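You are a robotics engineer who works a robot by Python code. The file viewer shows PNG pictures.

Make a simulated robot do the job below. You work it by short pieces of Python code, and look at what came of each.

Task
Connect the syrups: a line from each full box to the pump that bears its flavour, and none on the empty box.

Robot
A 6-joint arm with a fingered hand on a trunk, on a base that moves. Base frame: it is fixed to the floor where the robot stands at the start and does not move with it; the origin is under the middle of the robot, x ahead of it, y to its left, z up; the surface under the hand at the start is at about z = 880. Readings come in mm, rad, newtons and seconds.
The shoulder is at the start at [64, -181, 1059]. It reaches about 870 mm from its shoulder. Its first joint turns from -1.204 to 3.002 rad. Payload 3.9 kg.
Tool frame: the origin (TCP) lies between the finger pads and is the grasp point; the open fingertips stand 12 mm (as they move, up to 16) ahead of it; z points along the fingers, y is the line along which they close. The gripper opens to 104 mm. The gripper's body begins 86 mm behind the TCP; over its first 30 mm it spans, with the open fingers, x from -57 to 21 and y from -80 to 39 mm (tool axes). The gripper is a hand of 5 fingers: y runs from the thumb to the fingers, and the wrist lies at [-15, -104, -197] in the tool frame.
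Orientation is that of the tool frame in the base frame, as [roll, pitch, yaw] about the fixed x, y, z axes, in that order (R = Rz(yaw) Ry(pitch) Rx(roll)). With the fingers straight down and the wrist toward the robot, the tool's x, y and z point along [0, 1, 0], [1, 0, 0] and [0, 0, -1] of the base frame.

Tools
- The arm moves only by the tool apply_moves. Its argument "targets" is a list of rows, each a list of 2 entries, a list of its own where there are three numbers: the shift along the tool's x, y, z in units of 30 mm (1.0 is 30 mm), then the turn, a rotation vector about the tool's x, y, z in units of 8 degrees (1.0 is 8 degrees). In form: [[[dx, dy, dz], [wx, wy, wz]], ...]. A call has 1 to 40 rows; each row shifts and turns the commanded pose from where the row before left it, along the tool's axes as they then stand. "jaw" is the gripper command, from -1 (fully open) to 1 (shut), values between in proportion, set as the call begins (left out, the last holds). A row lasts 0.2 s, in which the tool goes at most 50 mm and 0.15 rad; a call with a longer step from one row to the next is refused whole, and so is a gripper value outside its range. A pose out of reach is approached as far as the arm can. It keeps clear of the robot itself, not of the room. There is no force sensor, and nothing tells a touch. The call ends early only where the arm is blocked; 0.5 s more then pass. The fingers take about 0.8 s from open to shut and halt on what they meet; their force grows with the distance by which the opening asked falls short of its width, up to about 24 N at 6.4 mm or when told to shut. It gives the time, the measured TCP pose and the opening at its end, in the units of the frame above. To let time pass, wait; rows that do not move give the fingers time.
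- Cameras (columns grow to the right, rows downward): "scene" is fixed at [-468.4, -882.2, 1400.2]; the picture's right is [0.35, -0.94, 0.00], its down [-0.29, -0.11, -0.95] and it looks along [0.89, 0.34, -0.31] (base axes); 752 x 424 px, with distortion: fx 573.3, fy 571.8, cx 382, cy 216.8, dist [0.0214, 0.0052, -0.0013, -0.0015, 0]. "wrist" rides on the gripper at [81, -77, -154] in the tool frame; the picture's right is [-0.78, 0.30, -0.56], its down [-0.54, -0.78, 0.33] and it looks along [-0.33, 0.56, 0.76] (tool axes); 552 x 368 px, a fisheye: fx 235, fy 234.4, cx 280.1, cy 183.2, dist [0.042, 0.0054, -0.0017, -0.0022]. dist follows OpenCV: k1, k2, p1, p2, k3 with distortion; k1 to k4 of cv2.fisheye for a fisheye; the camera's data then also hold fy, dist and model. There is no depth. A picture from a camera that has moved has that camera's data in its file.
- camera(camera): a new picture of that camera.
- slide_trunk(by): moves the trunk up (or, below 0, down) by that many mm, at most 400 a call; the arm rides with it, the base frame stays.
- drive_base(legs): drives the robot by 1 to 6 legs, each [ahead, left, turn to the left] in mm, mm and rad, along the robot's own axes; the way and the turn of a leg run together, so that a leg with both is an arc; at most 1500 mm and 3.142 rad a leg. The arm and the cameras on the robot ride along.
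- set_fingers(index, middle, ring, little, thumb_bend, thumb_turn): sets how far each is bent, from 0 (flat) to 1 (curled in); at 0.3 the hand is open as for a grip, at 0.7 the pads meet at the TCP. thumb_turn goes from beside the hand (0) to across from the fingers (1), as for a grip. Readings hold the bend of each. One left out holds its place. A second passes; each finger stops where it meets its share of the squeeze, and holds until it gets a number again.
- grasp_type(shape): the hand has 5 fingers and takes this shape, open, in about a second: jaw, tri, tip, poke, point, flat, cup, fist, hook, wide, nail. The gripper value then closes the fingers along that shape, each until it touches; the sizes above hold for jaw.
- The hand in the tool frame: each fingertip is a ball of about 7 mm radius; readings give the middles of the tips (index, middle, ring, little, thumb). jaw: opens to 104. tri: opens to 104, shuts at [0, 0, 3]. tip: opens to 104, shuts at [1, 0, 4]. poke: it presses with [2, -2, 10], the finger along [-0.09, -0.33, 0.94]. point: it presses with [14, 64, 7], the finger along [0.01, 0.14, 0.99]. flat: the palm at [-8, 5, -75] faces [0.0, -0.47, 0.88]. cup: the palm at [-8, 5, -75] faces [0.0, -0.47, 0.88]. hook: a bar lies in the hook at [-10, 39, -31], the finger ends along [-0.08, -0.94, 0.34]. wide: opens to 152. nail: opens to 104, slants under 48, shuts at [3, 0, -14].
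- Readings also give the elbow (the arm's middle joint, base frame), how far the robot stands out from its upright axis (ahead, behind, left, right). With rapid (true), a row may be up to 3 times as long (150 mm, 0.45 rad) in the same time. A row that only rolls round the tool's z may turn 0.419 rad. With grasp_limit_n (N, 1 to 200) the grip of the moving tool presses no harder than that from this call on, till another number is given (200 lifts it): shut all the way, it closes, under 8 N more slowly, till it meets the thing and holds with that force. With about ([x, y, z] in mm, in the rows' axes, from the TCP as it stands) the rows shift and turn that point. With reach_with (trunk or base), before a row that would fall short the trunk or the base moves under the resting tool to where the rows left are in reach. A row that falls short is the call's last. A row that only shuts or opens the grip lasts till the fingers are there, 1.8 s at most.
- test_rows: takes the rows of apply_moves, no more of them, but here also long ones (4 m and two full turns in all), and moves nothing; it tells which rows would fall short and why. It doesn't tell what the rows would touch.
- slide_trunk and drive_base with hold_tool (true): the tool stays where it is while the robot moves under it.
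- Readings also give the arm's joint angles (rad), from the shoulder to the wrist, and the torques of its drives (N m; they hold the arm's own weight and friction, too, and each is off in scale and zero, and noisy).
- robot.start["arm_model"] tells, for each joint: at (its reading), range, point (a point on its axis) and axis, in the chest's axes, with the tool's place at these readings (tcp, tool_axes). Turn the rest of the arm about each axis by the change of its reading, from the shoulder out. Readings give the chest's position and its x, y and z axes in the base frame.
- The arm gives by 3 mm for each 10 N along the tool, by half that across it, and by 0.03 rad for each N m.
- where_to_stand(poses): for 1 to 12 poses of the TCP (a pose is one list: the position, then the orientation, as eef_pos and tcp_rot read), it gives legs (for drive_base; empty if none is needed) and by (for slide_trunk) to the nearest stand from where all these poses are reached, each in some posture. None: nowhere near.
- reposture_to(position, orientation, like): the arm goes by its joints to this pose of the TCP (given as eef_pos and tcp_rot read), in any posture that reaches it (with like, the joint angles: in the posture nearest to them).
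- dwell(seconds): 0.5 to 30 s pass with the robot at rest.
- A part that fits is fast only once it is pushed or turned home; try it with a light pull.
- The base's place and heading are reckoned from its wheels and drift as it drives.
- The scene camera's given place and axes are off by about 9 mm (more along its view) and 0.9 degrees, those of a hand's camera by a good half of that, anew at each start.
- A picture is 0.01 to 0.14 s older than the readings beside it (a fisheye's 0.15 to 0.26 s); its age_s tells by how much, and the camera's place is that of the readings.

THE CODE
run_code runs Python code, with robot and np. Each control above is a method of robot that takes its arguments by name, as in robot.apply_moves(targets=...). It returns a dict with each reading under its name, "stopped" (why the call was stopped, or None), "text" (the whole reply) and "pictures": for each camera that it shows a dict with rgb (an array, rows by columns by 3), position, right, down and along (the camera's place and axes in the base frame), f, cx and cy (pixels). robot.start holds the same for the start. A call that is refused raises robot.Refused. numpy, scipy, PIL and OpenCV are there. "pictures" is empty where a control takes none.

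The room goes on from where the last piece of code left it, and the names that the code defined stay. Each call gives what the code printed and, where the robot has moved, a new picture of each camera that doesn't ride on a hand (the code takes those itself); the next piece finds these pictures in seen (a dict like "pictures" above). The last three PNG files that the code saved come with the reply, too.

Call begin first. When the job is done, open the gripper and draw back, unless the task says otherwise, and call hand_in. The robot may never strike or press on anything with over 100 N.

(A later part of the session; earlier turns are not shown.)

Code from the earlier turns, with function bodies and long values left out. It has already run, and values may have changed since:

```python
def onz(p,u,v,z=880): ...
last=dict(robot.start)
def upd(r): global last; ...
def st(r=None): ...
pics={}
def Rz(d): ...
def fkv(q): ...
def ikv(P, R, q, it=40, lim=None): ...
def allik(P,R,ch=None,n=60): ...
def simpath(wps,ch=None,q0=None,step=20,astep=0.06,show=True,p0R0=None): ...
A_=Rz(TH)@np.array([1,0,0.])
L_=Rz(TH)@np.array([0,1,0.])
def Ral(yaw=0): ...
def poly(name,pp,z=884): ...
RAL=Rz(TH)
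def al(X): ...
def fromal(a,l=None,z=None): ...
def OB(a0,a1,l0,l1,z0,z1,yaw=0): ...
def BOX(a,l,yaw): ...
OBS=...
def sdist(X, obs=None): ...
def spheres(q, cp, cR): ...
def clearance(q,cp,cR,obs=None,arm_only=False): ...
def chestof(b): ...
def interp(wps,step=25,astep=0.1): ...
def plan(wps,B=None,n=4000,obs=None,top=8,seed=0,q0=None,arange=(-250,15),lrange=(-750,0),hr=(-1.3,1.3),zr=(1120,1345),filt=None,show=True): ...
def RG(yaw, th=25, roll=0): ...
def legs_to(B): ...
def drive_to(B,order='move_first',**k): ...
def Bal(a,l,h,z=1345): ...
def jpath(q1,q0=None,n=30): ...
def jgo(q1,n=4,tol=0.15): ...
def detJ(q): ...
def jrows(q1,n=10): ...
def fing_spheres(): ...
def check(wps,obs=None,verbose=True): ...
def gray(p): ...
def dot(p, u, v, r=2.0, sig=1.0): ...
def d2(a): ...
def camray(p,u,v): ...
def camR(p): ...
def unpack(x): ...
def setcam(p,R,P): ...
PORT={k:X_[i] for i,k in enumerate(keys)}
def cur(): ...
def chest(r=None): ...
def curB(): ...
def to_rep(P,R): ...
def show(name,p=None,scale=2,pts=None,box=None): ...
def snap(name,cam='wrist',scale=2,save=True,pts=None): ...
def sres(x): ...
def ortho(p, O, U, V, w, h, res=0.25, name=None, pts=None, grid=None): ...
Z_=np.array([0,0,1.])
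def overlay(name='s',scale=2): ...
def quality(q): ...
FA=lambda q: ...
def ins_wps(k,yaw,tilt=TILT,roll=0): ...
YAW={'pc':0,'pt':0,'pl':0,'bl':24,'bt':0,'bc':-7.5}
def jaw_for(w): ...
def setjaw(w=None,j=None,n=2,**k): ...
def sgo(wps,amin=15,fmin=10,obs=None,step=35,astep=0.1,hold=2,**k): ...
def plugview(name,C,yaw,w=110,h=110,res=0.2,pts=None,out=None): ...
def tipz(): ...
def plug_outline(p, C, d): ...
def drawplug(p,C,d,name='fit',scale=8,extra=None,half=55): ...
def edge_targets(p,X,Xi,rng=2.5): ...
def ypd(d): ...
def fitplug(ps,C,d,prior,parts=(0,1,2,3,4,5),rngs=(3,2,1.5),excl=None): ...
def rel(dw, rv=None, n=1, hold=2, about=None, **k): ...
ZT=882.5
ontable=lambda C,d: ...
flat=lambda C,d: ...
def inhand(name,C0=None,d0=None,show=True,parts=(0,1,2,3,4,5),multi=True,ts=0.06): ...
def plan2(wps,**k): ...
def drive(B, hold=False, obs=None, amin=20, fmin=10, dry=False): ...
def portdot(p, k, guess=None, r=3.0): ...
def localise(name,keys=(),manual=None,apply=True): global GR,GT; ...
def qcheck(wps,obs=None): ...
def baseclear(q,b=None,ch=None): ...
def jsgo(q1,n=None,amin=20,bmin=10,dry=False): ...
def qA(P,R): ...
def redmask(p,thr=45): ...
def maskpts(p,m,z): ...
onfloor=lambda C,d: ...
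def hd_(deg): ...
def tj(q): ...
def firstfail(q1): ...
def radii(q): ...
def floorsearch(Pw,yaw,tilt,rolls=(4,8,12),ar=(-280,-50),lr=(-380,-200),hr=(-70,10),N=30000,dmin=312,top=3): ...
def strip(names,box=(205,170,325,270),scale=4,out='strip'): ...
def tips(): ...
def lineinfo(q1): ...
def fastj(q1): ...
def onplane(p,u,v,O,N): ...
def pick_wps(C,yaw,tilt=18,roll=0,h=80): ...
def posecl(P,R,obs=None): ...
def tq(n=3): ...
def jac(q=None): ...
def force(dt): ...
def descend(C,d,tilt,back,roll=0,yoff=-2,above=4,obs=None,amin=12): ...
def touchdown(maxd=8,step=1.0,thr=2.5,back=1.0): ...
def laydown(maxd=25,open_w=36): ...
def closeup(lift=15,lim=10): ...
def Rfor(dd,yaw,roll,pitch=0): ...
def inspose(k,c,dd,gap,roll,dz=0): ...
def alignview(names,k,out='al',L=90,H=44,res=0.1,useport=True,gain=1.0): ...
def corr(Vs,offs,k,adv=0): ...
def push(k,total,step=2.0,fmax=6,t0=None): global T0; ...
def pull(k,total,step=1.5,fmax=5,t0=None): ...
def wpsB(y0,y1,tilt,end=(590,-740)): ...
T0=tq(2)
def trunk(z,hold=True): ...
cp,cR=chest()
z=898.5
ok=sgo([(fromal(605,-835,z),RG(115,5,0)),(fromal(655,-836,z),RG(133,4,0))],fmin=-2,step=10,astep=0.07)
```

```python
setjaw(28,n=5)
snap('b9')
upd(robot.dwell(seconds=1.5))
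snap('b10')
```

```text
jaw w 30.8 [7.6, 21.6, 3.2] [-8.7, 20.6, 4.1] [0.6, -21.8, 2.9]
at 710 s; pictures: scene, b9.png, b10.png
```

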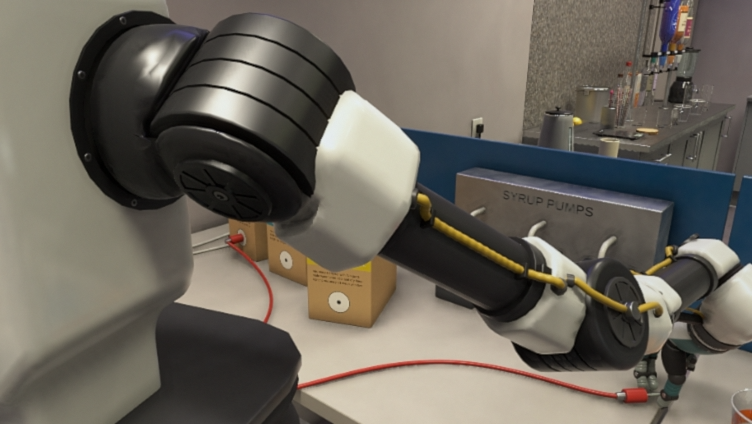

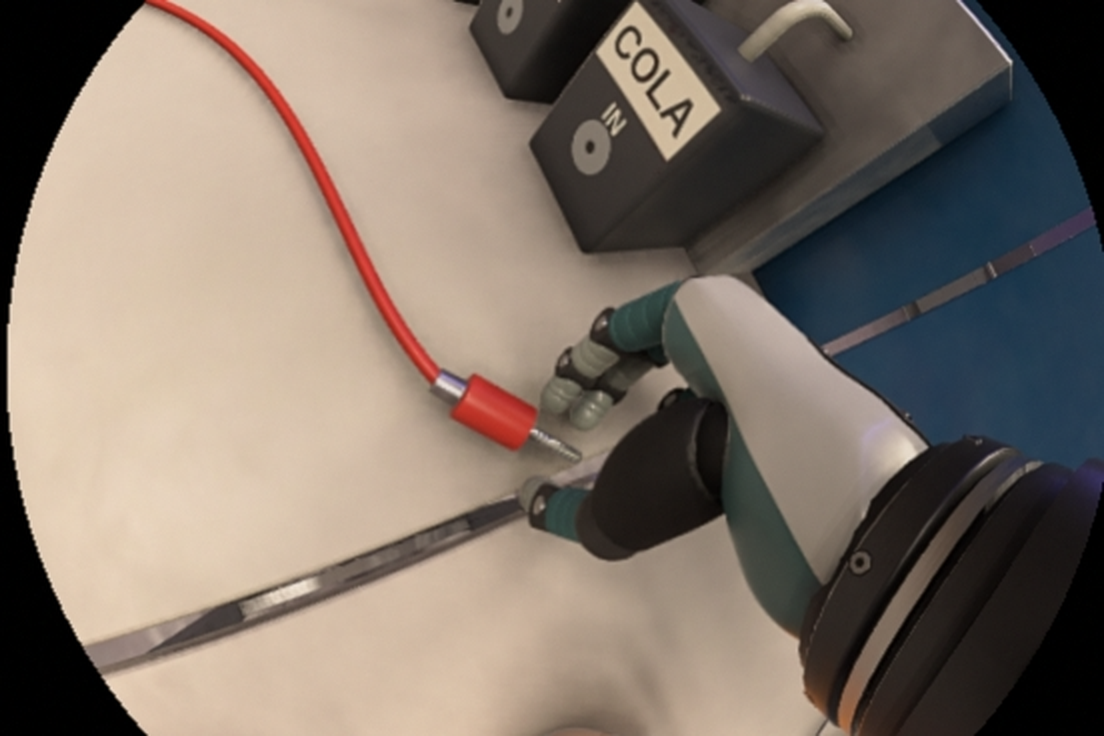

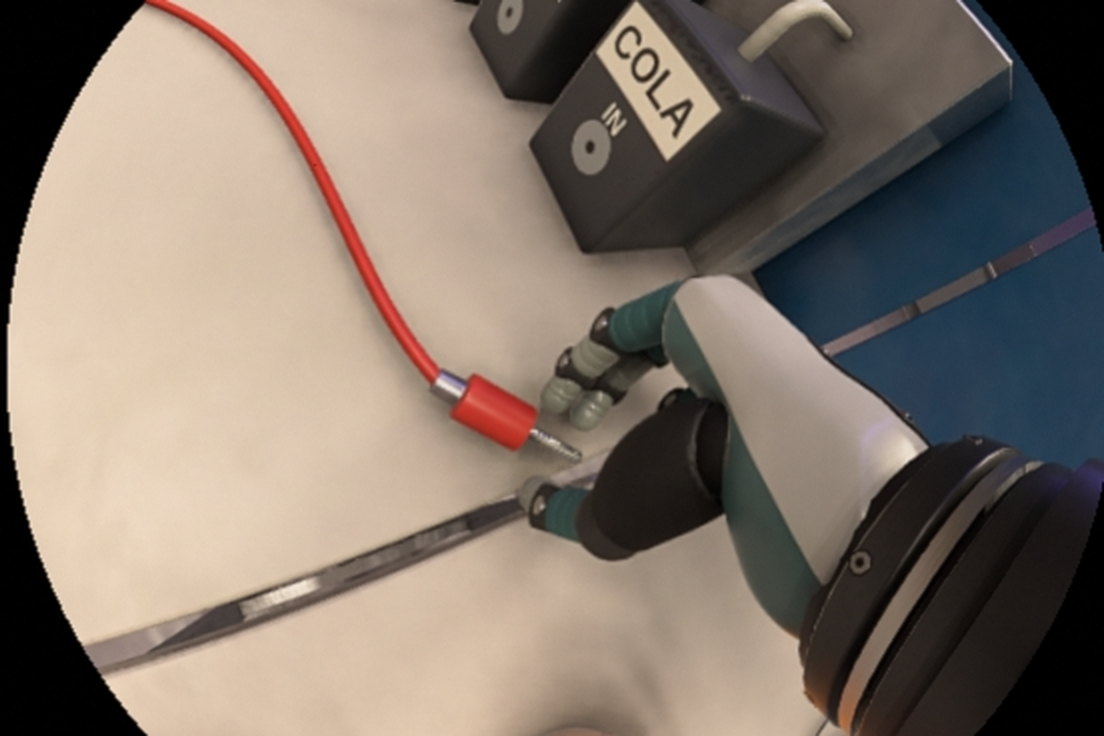

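```python
p=pics['b10']
C=onz(p,*d2((495,413)),892.5);tp=onz(p,*d2((580,458)),890);d=(tp-C)/np.linalg.norm(tp-C)
C,d,e=fitplug(['b10'],C,d,ontable);print(al(C),ypd(d),e)
rel([0,0,50],n=4)
Ca=al(C);yw=ypd(d)[0]
for tl,rl,dy in ((20,8,0),(25,8,0),(20,8,8),(25,8,8)):
    print(tl,rl,dy);plan2(pick_wps(Ca,yw+dy,tl,rl,h=45)+ins_wps('pc',0,tl,20)[1:],arange=(-100,20),lrange=(-600,-150),hr=(-0.6,0.4),top=2,n=2500)
```

```text
[ 633.4 -815.1  892.3] (-45.3, -0.0) 0.32
20 8 0
a,l [  20.  -376.3] h 0.04 z 1345 | sc 0.98 s 0.17 m 0.29 cl 61 [ 0.6   0.56  0.87 -0.12 -1.72  2.48] [ 0.57  0.49  1.02  0.06 -1.4   1.88]
a,l [  20.  -335.2] h 0.23 z 1345 | sc 0.98 s 0.16 m 0.30 cl 62 [ 0.19  0.92  1.06  0.37 -1.71  2.65] [ 0.17  0.88  1.22  0.47 -1.34  2.09]
25 8 0
a,l [  20.  -350.2] h 0.08 z 1345 | sc 1.11 s 0.19 m 0.33 cl 65 [ 0.48  0.65  0.94 -0.06 -1.68  2.56] [ 0.42  0.61  1.13  0.16 -1.33  1.98]
a,l [  20.  -376.3] h -0.01 z 1339 | sc 1.11 s 0.19 m 0.32 cl 65 [ 0.62  0.49  0.88 -0.24 -1.69  2.52] [ 0.56  0.43  1.06 -0.   -1.35  1.92]
20 8 8
a,l [  20.  -367.1] h 0.01 z 1345 | sc 1.18 s 0.20 m 0.35 cl 74 [ 0.56  0.56  0.93 -0.12 -1.66  2.35] [ 0.61  0.47  0.97  0.04 -1.38  1.85]
a,l [  20.  -365.6] h 0.01 z 1345 | sc 1.17 s 0.19 m 0.35 cl 74 [ 0.56  0.56  0.93 -0.12 -1.66  2.35] [ 0.61  0.47  0.97  0.04 -1.37  1.84]
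25 8 8
a,l [  20.  -347.8] h 0.05 z 1345 | sc 1.31 s 0.22 m 0.38 cl 80 [ 0.43  0.64  1.02 -0.06 -1.63  2.45] [ 0.47  0.57  1.09  0.12 -1.32  1.95]
a,l [  20.  -363.7] h -0.01 z 1341 | sc 1.30 s 0.22 m 0.38 cl 80 [ 0.53  0.53  0.98 -0.19 -1.63  2.41] [ 0.56  0.45  1.04  0.02 -1.33  1.91]
at 711 s; pictures: scene
```

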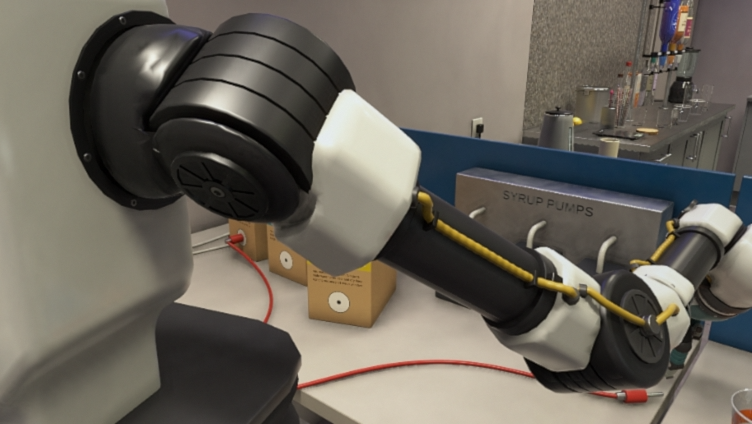

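```python
ok=sgo([(fromal(620,-800,1000),RG(105,8,0)),(fromal(590,-800,1020),RG(50,20,0))])
ok=ok and drive(Bal(8,-368,0.02))
if ok:
    st()
    ok=sgo([(fromal(600,-680,1010),RG(20,20,5))])
    snap('b11');localise('b11',['pc','pt','pl'])
```

```text
chk ok True s 0.20 m 0.60 arm {'cups': 58} fing {} [ 0.11  0.63  1.89  0.17 -1.41  1.29]
 at [ 589.6 -799.7 1020.1] err [-0.4  0.3  0.1] rot err deg [ 0.2  0.2 -0.1] w 30.8
 drive chk s 0.29 m 0.59 {} {} tcp end [ 612.5 -618.  1025. ] [ 0.12  0.63  1.89  0.18 -1.42  1.29]
 base [  10.8 -365. ] 0.015 tcp [ 618.6 -617.6 1020.6] stop None w 30.8
t 717.1 pos [359.6, -817.9, 1020.6] rot [-3.137, -0.349, 0.508] w 30.8 stop None 
  q [0.115, 0.635, 0.0, 1.89, 0.18, -1.415, 1.295] tau [8.24, 6.59, -0.17, 7.56, -1.24, 0.27, -0.05] elbow [-52.3, -738.9, 1086.6]
 chk ok True s 0.27 m 0.36 arm {} fing {} [ 0.12  0.65  1.83  0.08 -1.65  1.74]
 at [ 601.1 -680.5 1008.5] err [ 1.1 -0.5 -1.5] rot err deg [ 0.1 -0.2  0.4] w 30.8
   pc sc 0.65 off [0.  5.1 6.2]
   pt sc 0.64 off [-0.   3.3  5.1]
   pl sc 0.47 off [0.  3.  3.7]
 localise base shift [-0.6 -0.4 -1.6] yaw -0.29 tcp shift [-2.2 -3.3 -1.6] res px [[-0.1, 0.1], [0.0, 0.1], [0.2, -0.2]]
at 720 s; pictures: scene, b11.png
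```

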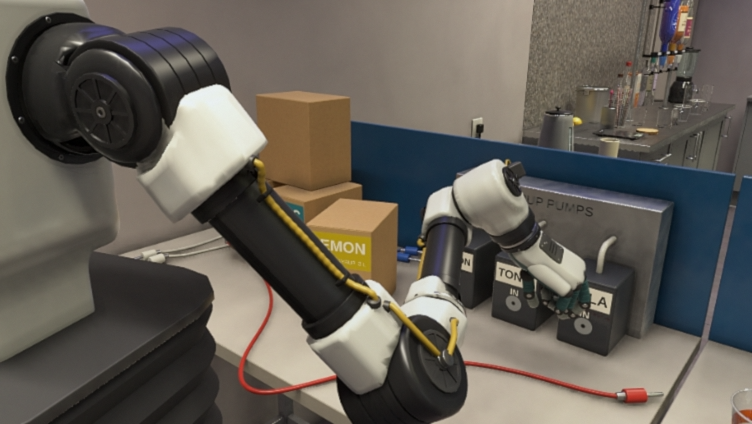

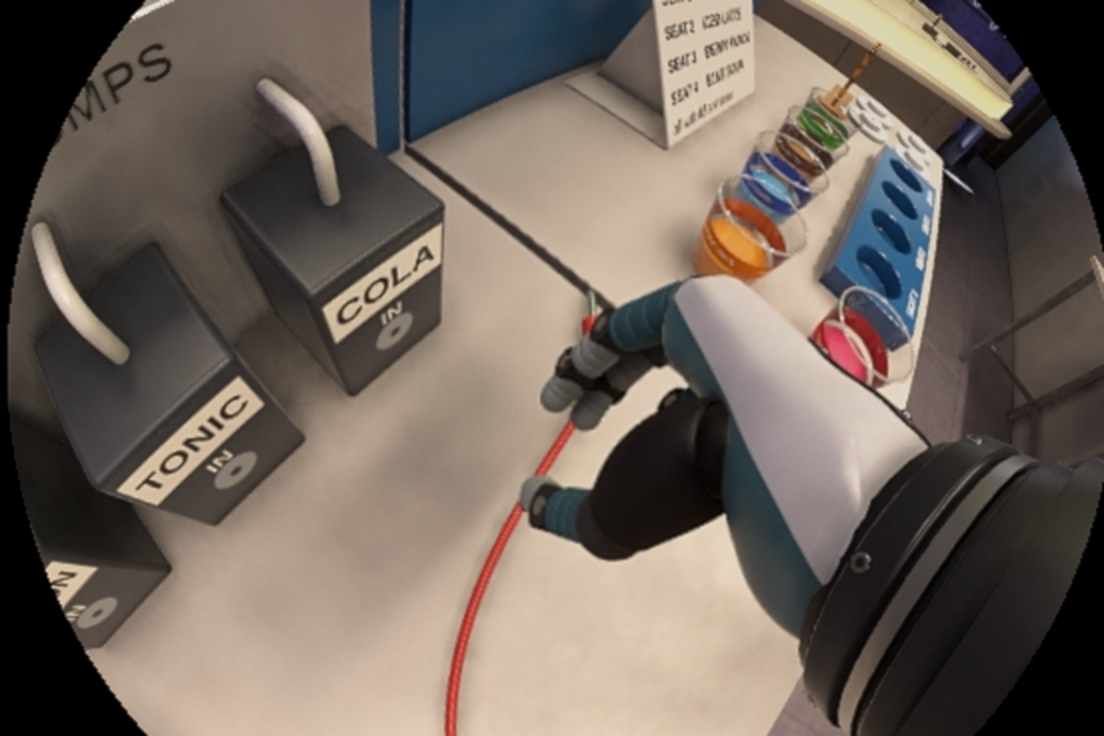

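```python
setjaw(34)
ok=sgo([(fromal(615,-770,975),RG(-15,22,5)),(fromal(626,-812,940),RG(-43,22,4))],fmin=5)
snap('b12')
C,d,e=fitplug(['b12'],C,d,ontable,rngs=(5,3,2,1.5));print(al(C),ypd(d),e);drawplug(pics['b12'],C,d)
```

```text
jaw w 36.7 [7.9, 25.1, 2.8] [-9.3, 24.3, 3.5] [-0.7, -25.0, 2.7]
 chk ok True s 0.22 m 0.28 arm {} fing {'table': 39} [ 0.63  0.51  0.81 -0.25 -1.68  2.44]
 at [ 625.3 -813.   940.6] err [-0.7 -1.   0.6] rot err deg [-0.1  0.1 -0.4] w 36.7
[ 633.4 -810.9  892.4] (-44.9, 0.0) 0.25
at 724 s; pictures: scene, b12.png, fit.png
```

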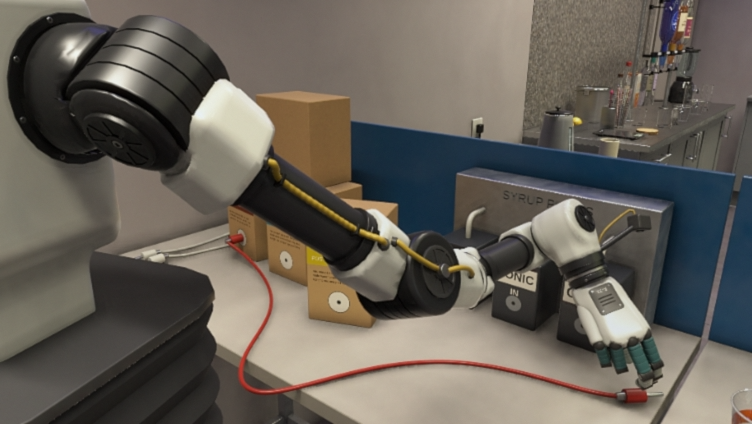

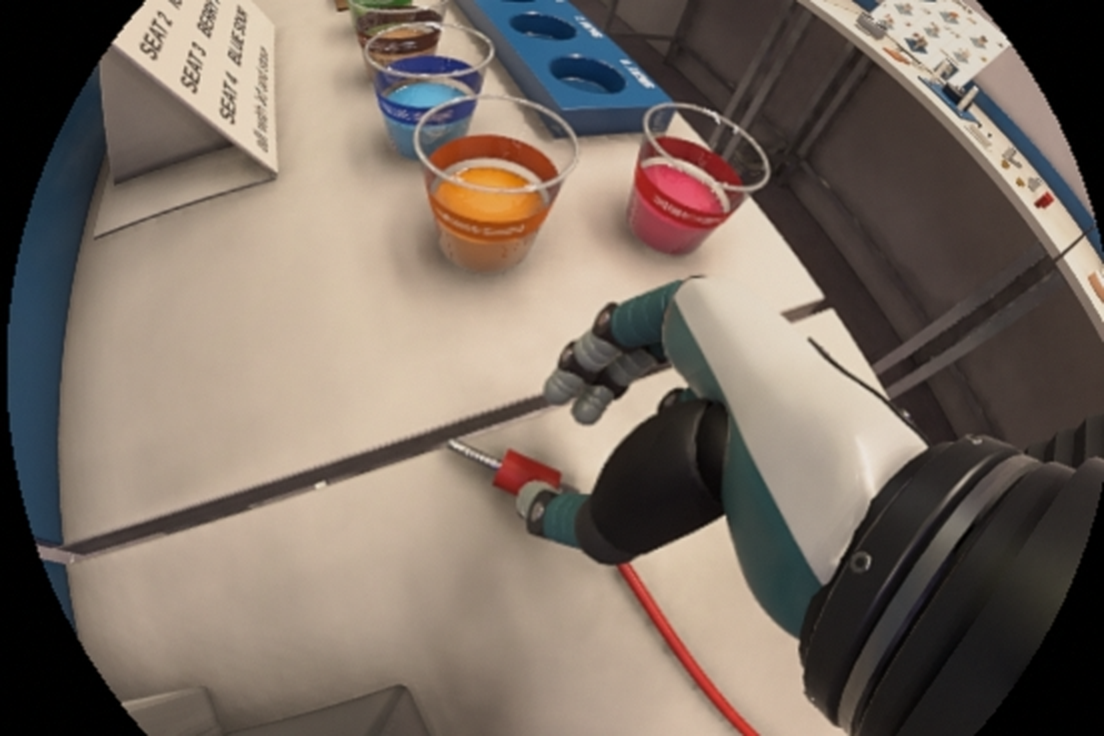

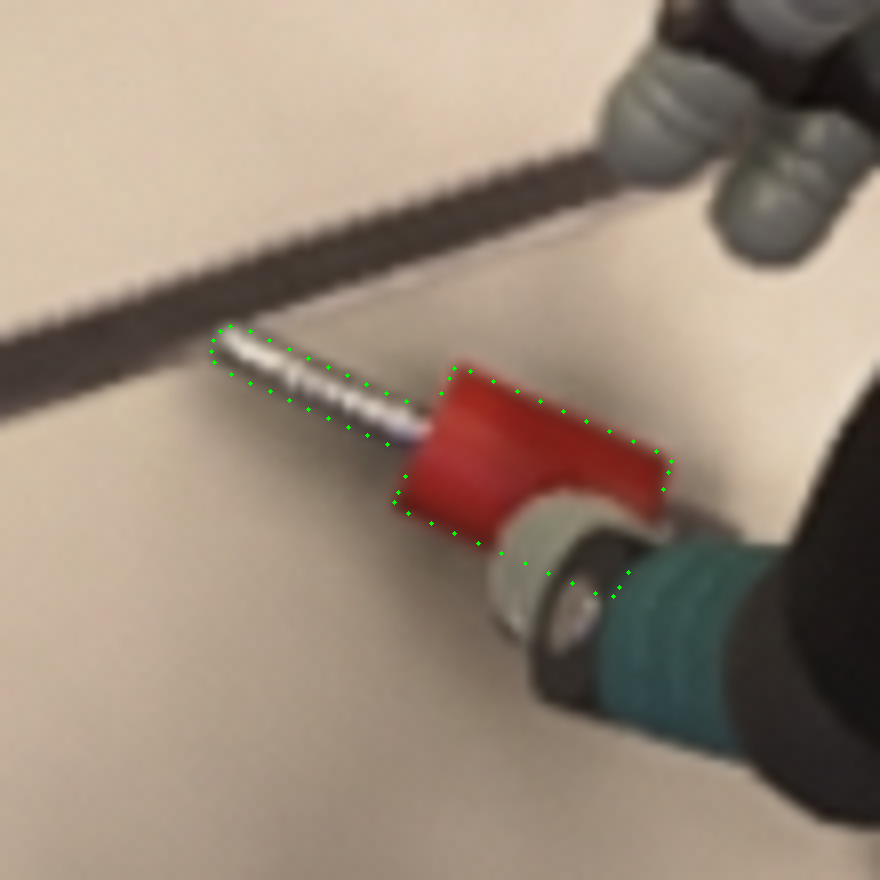

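```python
def pick(C,d,tilt,back=4,roll=0,rev=False,lift=22,lim=10,nm='pk',obs=None,amin=12):
    dv=-d if rev else d
    if not descend(C,dv,tilt,back,roll=roll,yoff=-2,obs=obs,amin=amin): return None
    snap(nm+'0',save=False);C1,d1,e=fitplug([nm+'0'],C,d,ontable);P,R=cur();n_=Ral(ypd(dv)[0])
    want=C1-n_[:,0]*back+n_[:,1]*(-2);er=want-P;er[2]=0;print(' plug moved/err',al(C1-C),al(er),e)
    if 0.8<np.linalg.norm(er)<8: rel(er)
    touchdown(maxd=9,thr=2.0,back=0.2)
    closeup(lift,lim);snap(nm,save=False);tips();return True
if pick(C,d,22,4,roll=3):
    c,dd=inhand('pk',np.array([3,-2,4.]),np.array([np.cos(np.radians(22)),-0.04,np.sin(np.radians(22))]))
```

```text
chk ok True s 0.13 m 0.32 arm {'table': 36, 'pumps': 59} fing {'table': 1, 'apron': 35} [ 0.73  0.46  0.53 -0.32 -1.53  2.53]
 at [ 628.8 -809.1  901.8] err [-0.3  0.5  0.3] rot err deg [ 0.3 -0.1  0. ] w 36.7
 plug moved/err [-1.3 -1.1  0. ] [-0.9 -1.5  0. ] 0.18
  down 1.0 F [-0.   0.4  0.4] z 901.0
  down 2.0 F [-0.1  0.7  0.5] z 899.5
  down 3.0 F [ 0.1 -0.3 -0.3] z 898.7
  down 4.0 F [-0.1  0.3  0.5] z 899.0
  down 5.0 F [ 0.2 -0.2  2.4] z 897.1
 jaw w 18.7 [9.1, 15.0, 4.2] [-8.7, 17.4, 2.9] [-0.1, -16.5, 3.8]
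 jaw w 17.2 [9.1, 13.9, 4.3] [-8.1, 14.3, 3.9] [0.0, -15.1, 2.0]
 w 16.7 [9.1, 13.9, 4.3] [-7.6, 16.2, 4.5] [0.0, -15.1, 2.0]
 in hand C [ 2.2 -2.3  8. ] tilt 26.1 side -0.2 tip [42.6 -2.4 27.8] e 0.38 | world tip [ 663.5 -843.5  908.1] (-44.5, -4.4)
at 738 s; pictures: scene, fit.png
```

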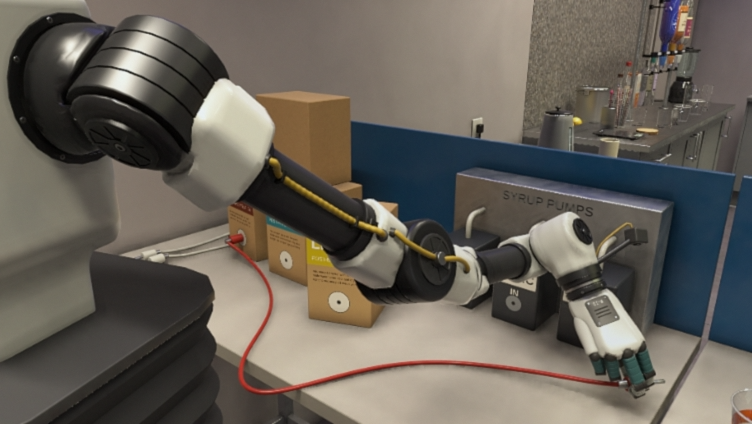

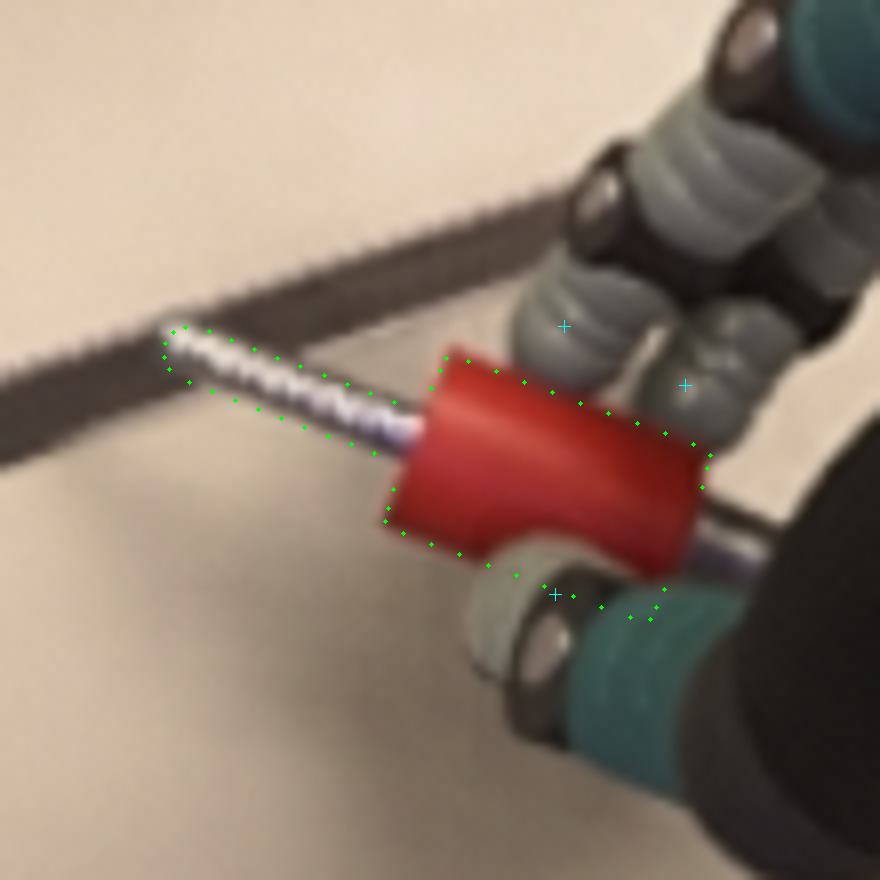

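```python
c=np.array([2.8,-2.3,6.5]);dd=np.array([np.cos(np.radians(23.5)),-0.02,np.sin(np.radians(23.5))]);dd/=np.linalg.norm(dd)
for roll in (0,10,20):
    print(roll,*posecl(*inspose('pc',c,dd,-25,roll)))
P1,R1=inspose('pc',c,dd,22,10)
ok=sgo([(fromal(635,-760,925),RG(-22,22,6)),(P1-A_*8,R1),(P1,R1)],fmin=5,step=15,astep=0.07)
snap('a8');snap('s8','scene',save=False); tips()
Vs=alignview(['a8','s8'],'pc')
```

```text
0 s 0.30 m 0.67 {'pumps': 27, 'tubes': 33} {'table': 32, 'pumps': 6} [ 0.56  0.36  0.96 -0.43 -1.33  1.97]
10 s 0.31 m 0.65 {'pumps': 27, 'tubes': 39} {'table': 29, 'pumps': 6} [ 0.55  0.42  1.03 -0.19 -1.36  1.94]
20 s 0.30 m 0.64 {'pumps': 27} {'table': 26, 'pumps': 6} [ 0.54  0.49  1.06  0.05 -1.37  1.92]
 chk ok True s 0.17 m 0.38 arm {'table': 53} fing {'table': 18} [ 0.35  0.46  1.33 -0.13 -1.49  1.98]
 at [ 654.2 -699.2  931.7] err [ 1.7 -1.9  0.1] rot err deg [ 0.1 -0.4  0.1] w 18.2
 w 18.2 [9.1, 13.9, 4.3] [-9.6, 14.6, 2.9] [1.3, -15.1, 1.9]
a8 V(down) [-0.   -0.97  0.24] hole [ 0.  -2.3 -0.1] 0.59
s8 V(down) [ 0.   -0.85 -0.53] hole [0. 0. 0.] 0.25
at 742 s; pictures: scene, a8.png, al.png
```

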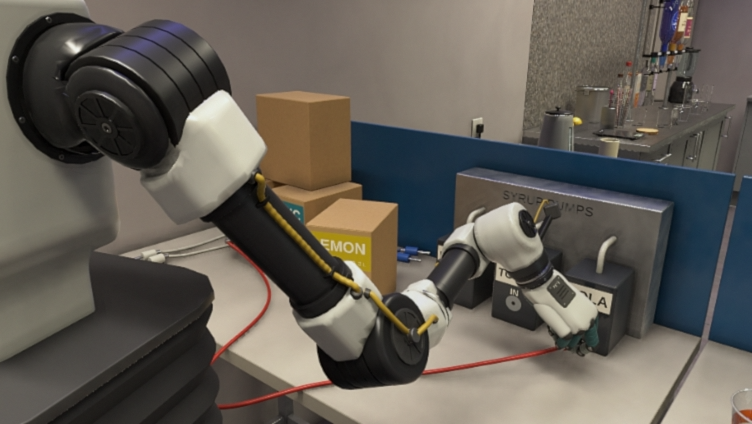

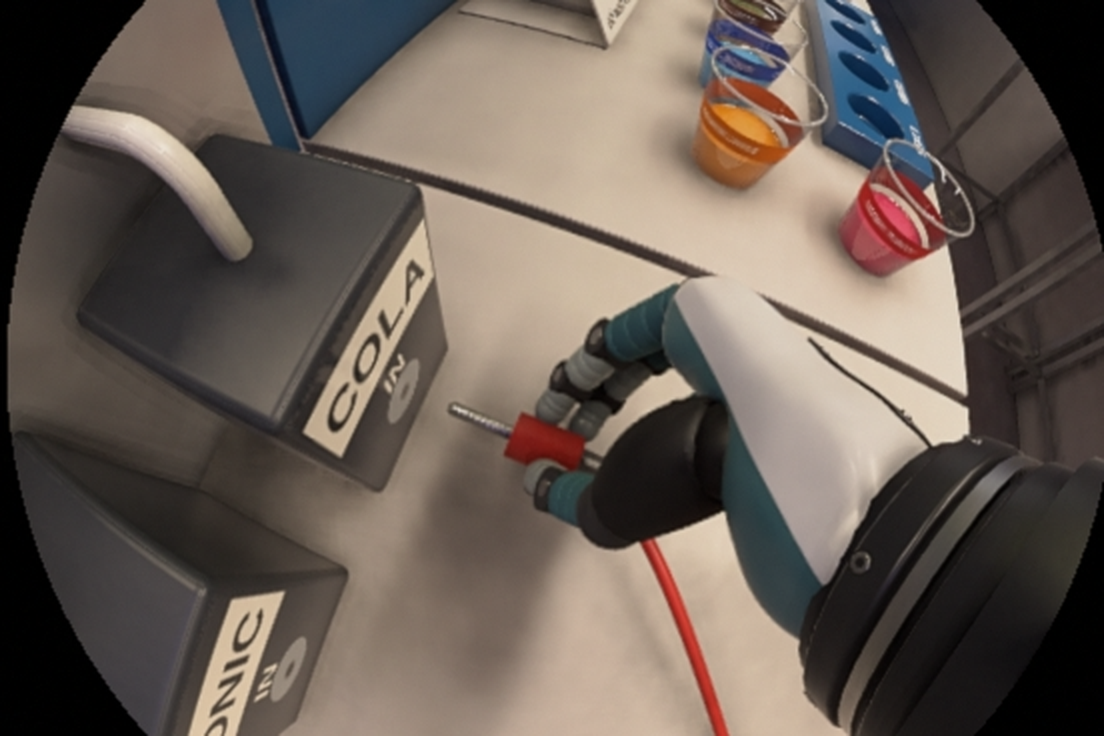

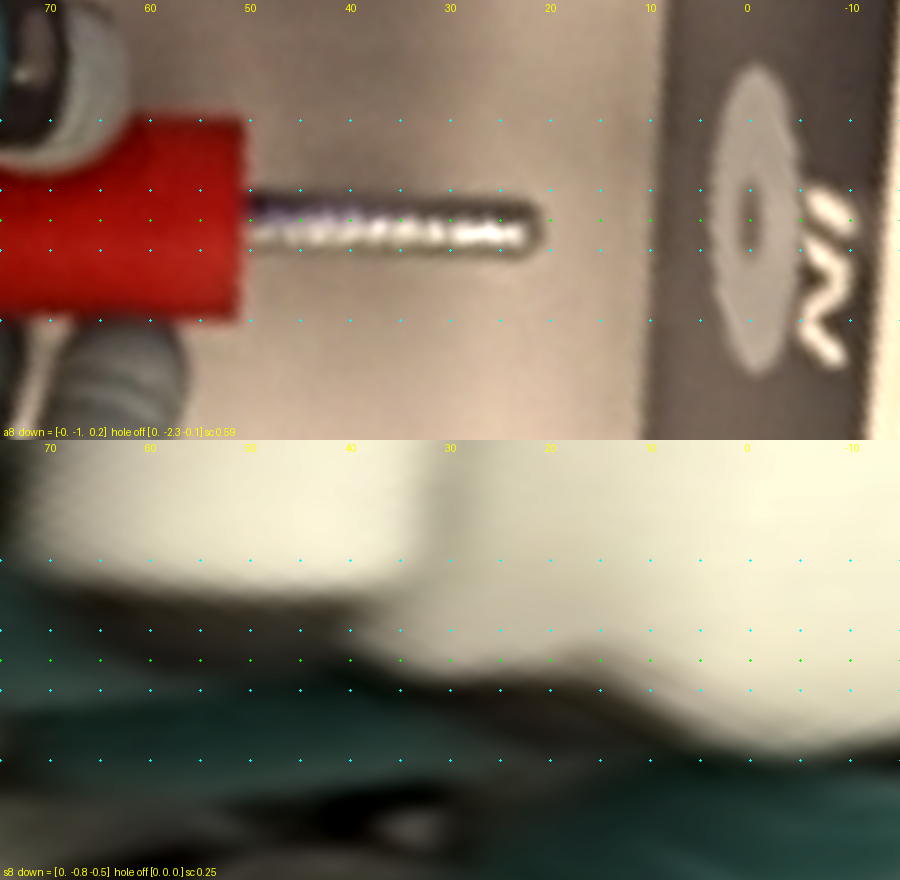

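```python
c,dd=inhand('a8',c,dd,show=False)
P0,R0=cur();tipT=c+dd*45;tipW=P0+R0@tipT
Rs=Rz(-35)@R0 if abs(np.linalg.det(Rz(-35))-1)<1e-6 else None
print(Rz(90).round(1))
tgt=(tipW-A_*5-Rs@tipT,Rs)
if sgo([tgt],fmin=5,step=10,astep=0.06):
    snap('a9',save=False);snap('s9','scene',save=False)
    c2,dd2=inhand('a9',c,dd)
    P,R=pics['a9']['tcp']
    pts=np.array([P+R@(c2+dd2*s) for s in (15,25,35,45)])
    ortho('s9',pts[2],R@dd2,-Z_,90,60,0.1,name='o',pts=pts,grid=10)
```

```text
in hand C [ 1.8 -2.4  6.2] tilt 25.8 side 0.2 tip [42.3 -2.2 25.7] e 0.44 | world tip [ 703.4 -696.8  925.6] (-0.9, -2.1)
[[ 0. -1.  0.]
 [ 1.  0.  0.]
 [ 0.  0.  1.]]
 chk ok True s 0.29 m 0.30 arm {'pumps': 53, 'tubes': 59} fing {'table': 30} [ 0.63  0.29  0.95 -0.37 -1.7   2.5 ]
 at [ 655.8 -670.2  932.1] err [-0.9  0.4  0.4] rot err deg [-0.4  0.   0.2] w 17.5
 in hand C [ 2.1 -3.   4.9] tilt 22.2 side -1.8 tip [43.8 -4.4 21.8] e 0.08 | world tip [ 698.2 -694.9  930.7] (-34.3, 2.0)
at 745 s; pictures: scene, fit.png, o.png
```

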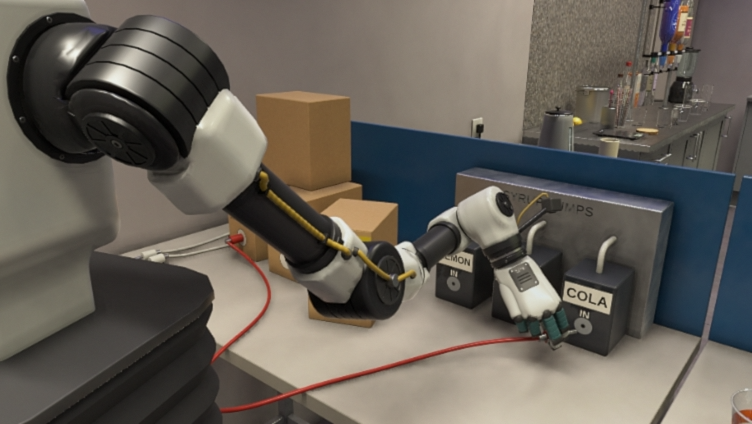

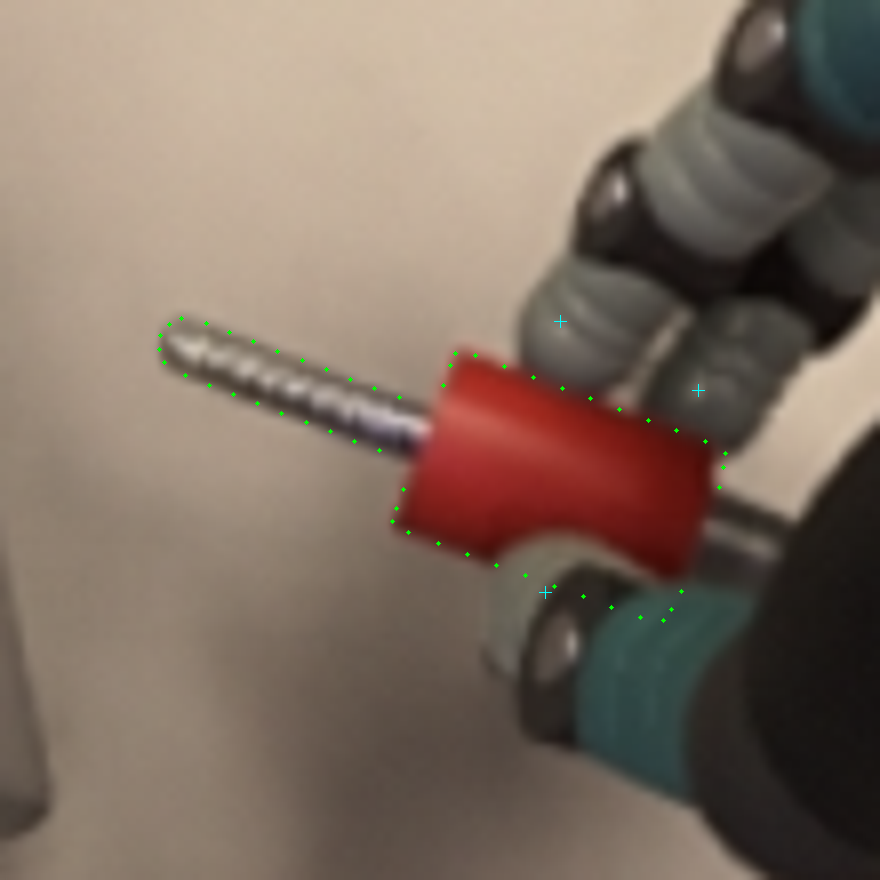

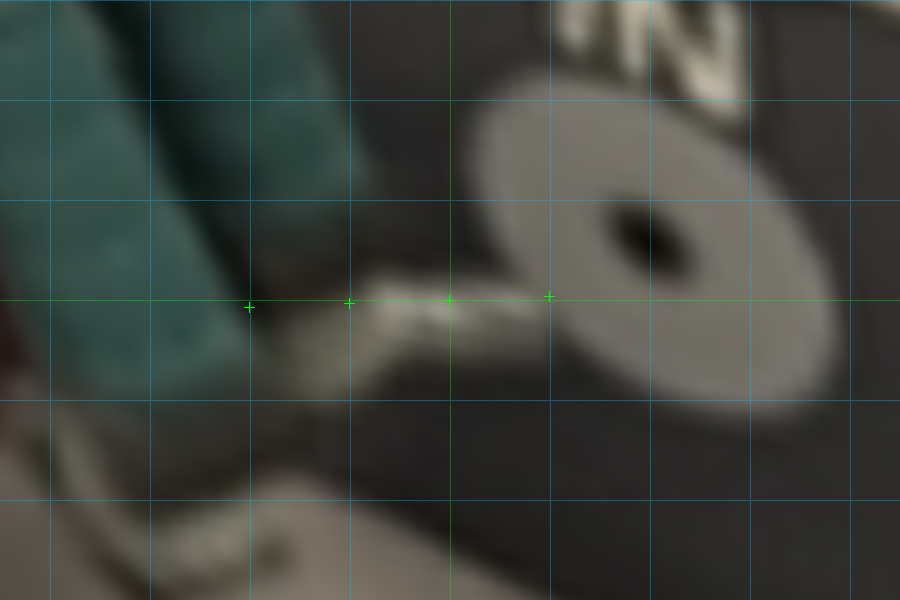

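```python
ps,pw=pics['s9'],pics['a9']
us,Xs,sc=portdot(ps,'pc');uw,Xw,sc2=portdot(pw,'pc');print(al(Xs-PORT['pc']),sc,al(Xw-PORT['pc']),sc2)
dW=R@dd2
Xtip_s=pts[2]+dW*7-Z_*2.3      # axis point seen in scene
Xtip_w=pts[2]+dW*7
def relpos(k,wr,sc_):
    # wr: (pic, hole point, tip point); sc_: same for the scene, only the offset across the pin is used
    pw,Hw,Tw=wr;ps,Hs,Ts,dW=sc_
    lw=Tw-pw['position'];lw/=np.linalg.norm(lw);ls=Ts-ps['position'];ls/=np.linalg.norm(ls);N=np.cross(ls,dW);N/=np.linalg.norm(N)
    # tip-hole = Tw-Hw + s*lw ; N.(tip-hole)=N.(Ts-Hs)
    s=(N@(Ts-Hs)-N@(Tw-Hw))/(N@lw);return Tw-Hw+s*lw,s
rp,s=relpos('pc',(pw,Xw,Xtip_w),(ps,Xs,Xtip_s,dW));print(al(rp),s)
print(al(Xtip_w-PORT['pc']))
show('a9') if False else None
Vs=alignview(['a9'],'pc',H=70)
```

```text
[-0.  -0.1 -0. ] 0.6079699993133545 [ 0.  -1.2 -2.1] 0.48852550983428955
[-28.9   0.9   1.3] 4.419605329397026
[-29.    1.1   3.4]
a9 V(down) [-0.   -0.95  0.3 ] hole [0. 0. 0.] 0.49
at 745 s; pictures: al.png
```

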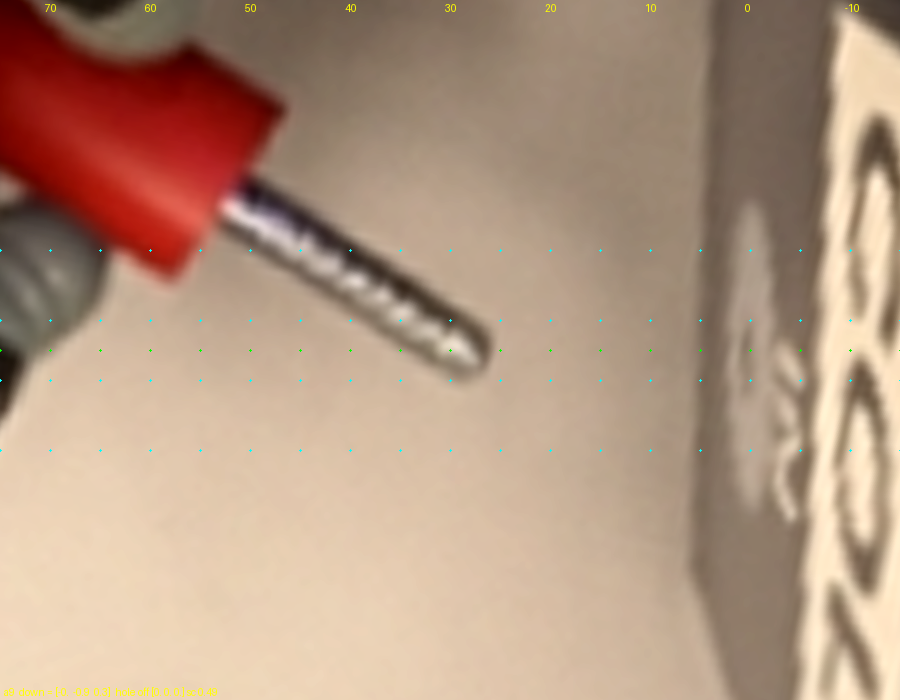

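```python
tipT=c2+dd2*42+np.array([0,0,0.])
P,R=cur();lw=Xtip_w-pw['position'];lw/=np.linalg.norm(lw);tipT=tipT+R.T@lw*2.4
rel(np.array([0,0,0.]),rv=[0,0,np.radians(33.5)],n=10,about=tipT)
rel(A_*20-Z_*1.0,n=4)
snap('a9',save=False);tips()
Vs=alignview(['a9'],'pc')
P,R=cur();print(al(P+R@tipT-PORT['pc']))
```

```text
w 17.5 [9.1, 13.9, 4.3] [-9.4, 15.9, 3.8] [0.7, -15.5, 1.6]
a9 V(down) [ 0.   -0.97  0.24] hole [0. 0. 0.] 0.48
[-9.5  0.9 -0.1]
at 748 s; pictures: scene, al.png
```

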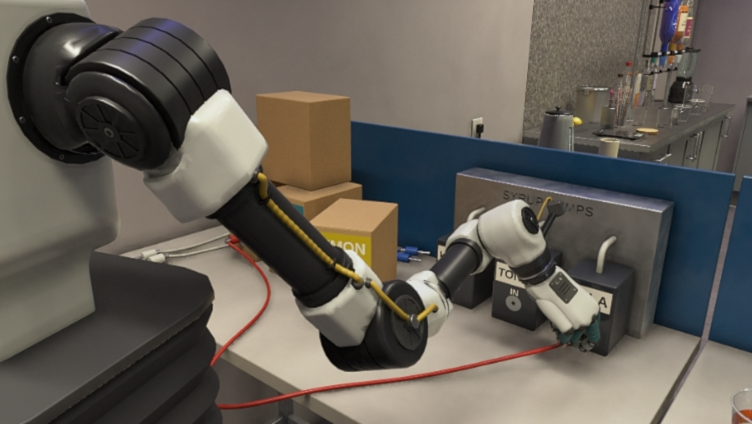

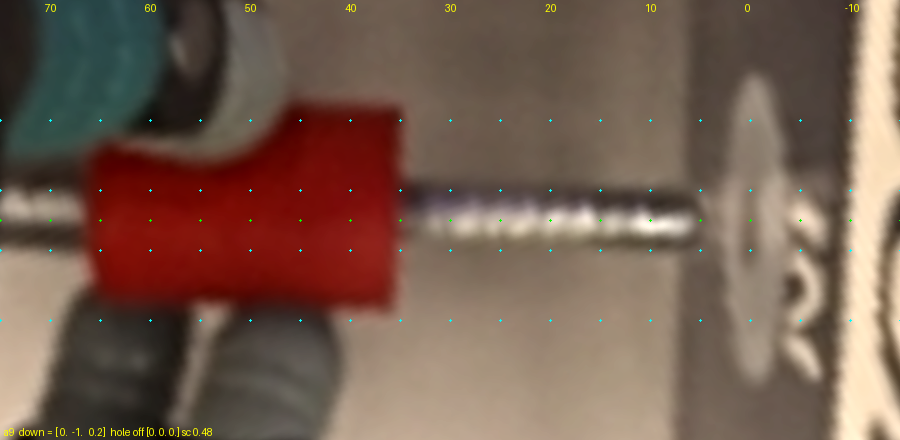

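```python
rel(-L_*0.7,rv=[0,0,np.radians(2.3)],n=2,about=tipT)
push('pc',16,fmax=3.5)
snap('a9',save=False);tips()
Vs=alignview(['a9'],'pc',useport=False)
```

```text
push 2.0 F(axial,left,up) [-0.4  0.2  0.4] tcp-port [-54.1  -3.1   3.6] w 15.2
  push 4.0 F(axial,left,up) [ 0.  -0.5 -0.3] tcp-port [-53.5  -3.6   3.8] w 15.2
  push 6.0 F(axial,left,up) [-0.5 -0.2  0.1] tcp-port [-49.5  -3.8   4.7] w 15.2
  push 8.0 F(axial,left,up) [ 0.2 -1.  -0.5] tcp-port [-48.6  -2.6   3.9] w 15.1
  push 10.0 F(axial,left,up) [-0.3 -0.4  0.4] tcp-port [-45.8  -4.    4.4] w 15.4
  push 12.0 F(axial,left,up) [ 0.2 -1.1 -0.3] tcp-port [-44.5  -3.5   3.7] w 15.4
  push 14.0 F(axial,left,up) [-0.2 -0.9  0.1] tcp-port [-41.2  -3.8   3.3] w 15.4
  push 16.0 F(axial,left,up) [-0.9 -2.2 -0.6] tcp-port [-40.4  -3.8   4.2] w 15.4
 w 15.4 [8.8, 13.4, 3.9] [-8.8, 15.2, 4.6] [0.1, -14.4, 2.5]
a9 V(down) [ 0.   -0.97  0.24] hole [0. 0. 0.] 1
at 758 s; pictures: scene, al.png
```

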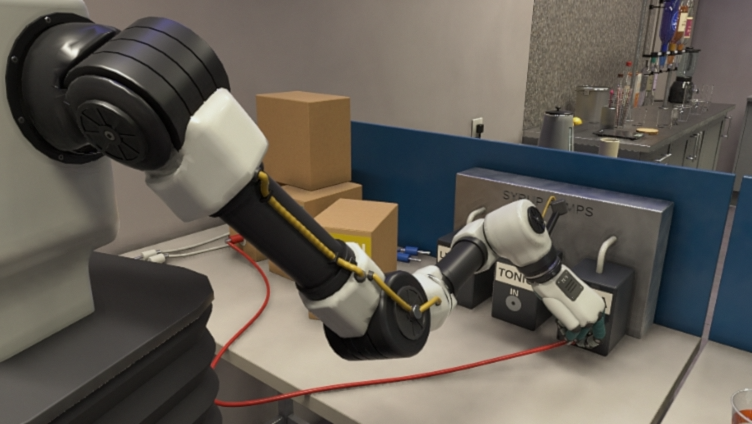

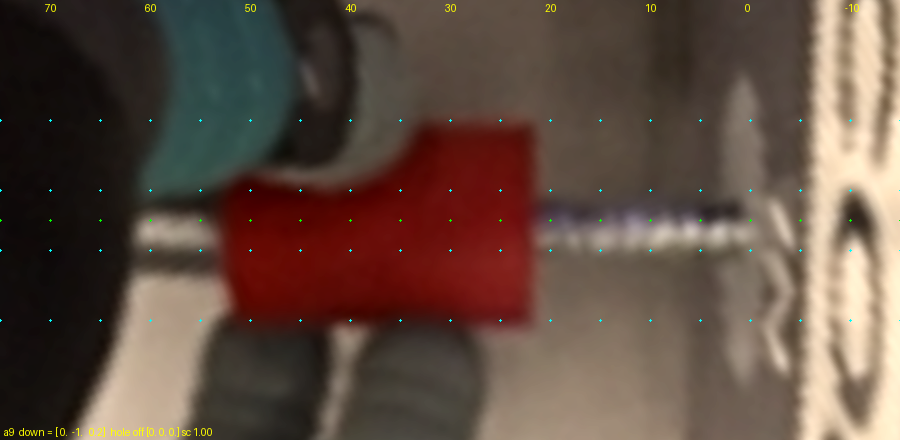

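```python
def push2(k,total,step=2.0,fmax=6,gain=0.3,F0=None):
    n=Ral(YAW[k]);tot=0;M=RAL.T@n;F=np.zeros(3) if F0 is None else np.array(F0,float)
    while tot<total-1e-6:
        lat=np.clip(np.sign(F[1:])*np.clip(np.abs(F[1:])-0.7,0,None)*gain*1.5,-0.8,0.8)
        rel(n[:,0]*step+n[:,1]*lat[0]+n[:,2]*lat[1],hold=1);tot+=step;F=M.T@force(tq(2)-T0)
        print('  push %.1f F'%tot,F.round(1),'tcp-port',(n.T@(cur()[0]-PORT[k])).round(1),'w',last['grip_width'])
        if -F[0]>fmax:break
    return tot
push2('pc',14,fmax=7,F0=[0,-2.2,0])
snap('a9',save=False);tips()
Vs=alignview(['a9'],'pc',useport=False)
```

```text
push 2.0 F [-2.7 -1.5 -0. ] tcp-port [-41.3  -4.2   4.7] w 15.4
  push 4.0 F [-4.  -1.3  0.3] tcp-port [-38.7  -4.9   3.1] w 15.3
  push 6.0 F [-5.7 -0.8  1.1] tcp-port [-37.2  -5.3   4.2] w 15.1
  push 8.0 F [-3.6 -0.6  0.6] tcp-port [-33.4  -3.9   5.1] w 15.2
  push 10.0 F [-3.7 -0.4  0.8] tcp-port [-32.6  -5.2   5.8] w 15.2
  push 12.0 F [-5.5 -0.4  1.2] tcp-port [-31.8  -5.7   4.2] w 15.1
  push 14.0 F [-6.2 -0.7  1.2] tcp-port [-28.   -6.2   5.4] w 15.0
 w 15.0 [7.8, 12.6, 4.0] [-9.4, 15.5, 5.2] [-0.8, -15.0, 3.1]
a9 V(down) [-0.   -0.97  0.23] hole [0. 0. 0.] 1
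at 766 s; pictures: scene, al.png
```

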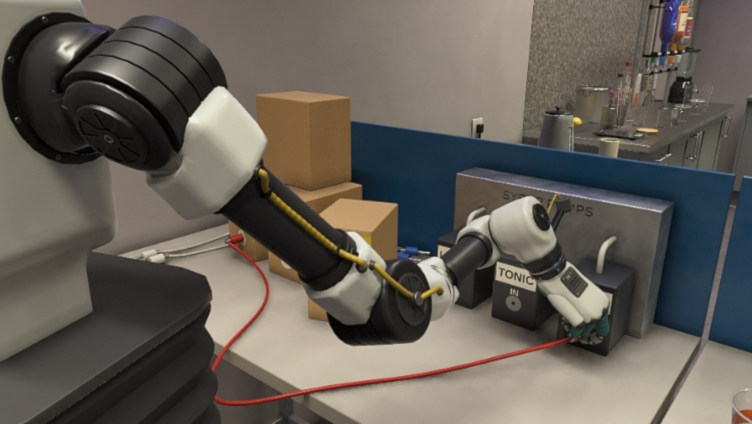

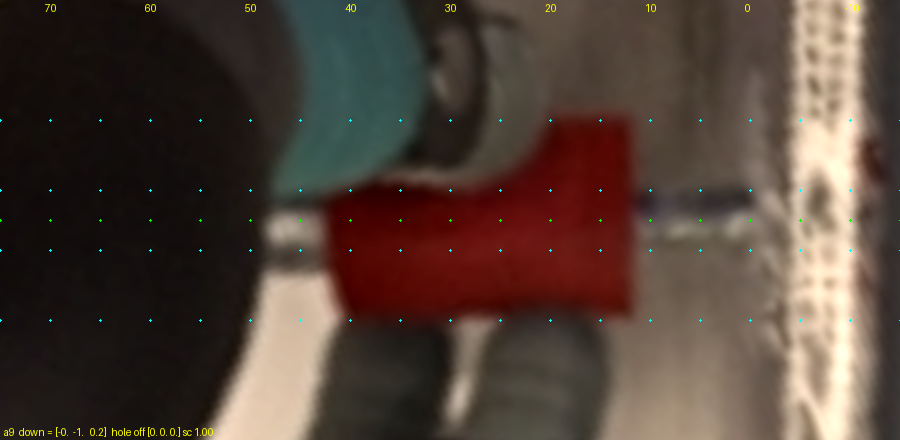

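```python
def tipsrel(k,T=None):
    P,R=cur();T=np.array(last['fingertips'],float)[[0,1,4]] if T is None else T
    return (T@R.T+P-PORT[k])@Ral(YAW[k])
TCL=np.array([[8.5,7.5,5.],[-8,8.5,5],[0,-8.5,4.5]])
n=Ral(YAW['pc'])[:,0]
rel(-n*3);print(tipsrel('pc'))
setjaw(27,n=3)
tr=tipsrel('pc',TCL);print(tr)
rel(n*(-52-tr[0,0])+Z_*np.clip(0.5-tr[0,2],-4,1),n=5)
T0=tq(3)
setjaw(14,n=2,grasp_limit_n=7);setjaw(3,n=3,grasp_limit_n=7)
print(tipsrel('pc'),force(tq(2)-T0))
snap('a9',save=False)
Vs=alignview(['a9'],'pc',useport=False)
```

```text
[[-19.9 -18.2   2.9]
 [-35.2 -19.6  -5.5]
 [-26.7   9.4   5.8]]
 jaw w 28.1 [8.1, 19.7, 4.1] [-7.6, 20.7, 4.4] [-0.2, -21.8, 2.9]
[[-19.  -12.4   1.4]
 [-34.1 -12.2  -5.3]
 [-26.9   3.9   1.2]]
 jaw w 14.7 [9.5, 13.4, 4.9] [-7.5, 14.3, 4.7] [-0.4, -14.8, 2.8]
 jaw w 1.3 [8.7, 9.4, 4.0] [-8.5, 8.8, 4.2] [0.0, -10.7, 4.1]
[[-53.2 -12.9   3. ]
 [-68.8 -11.   -4. ]
 [-61.    7.5   2.9]] [-0.2  0.9  1. ]
a9 V(down) [ 0.   -0.97  0.23] hole [0. 0. 0.] 1
at 776 s; pictures: scene, al.png
```

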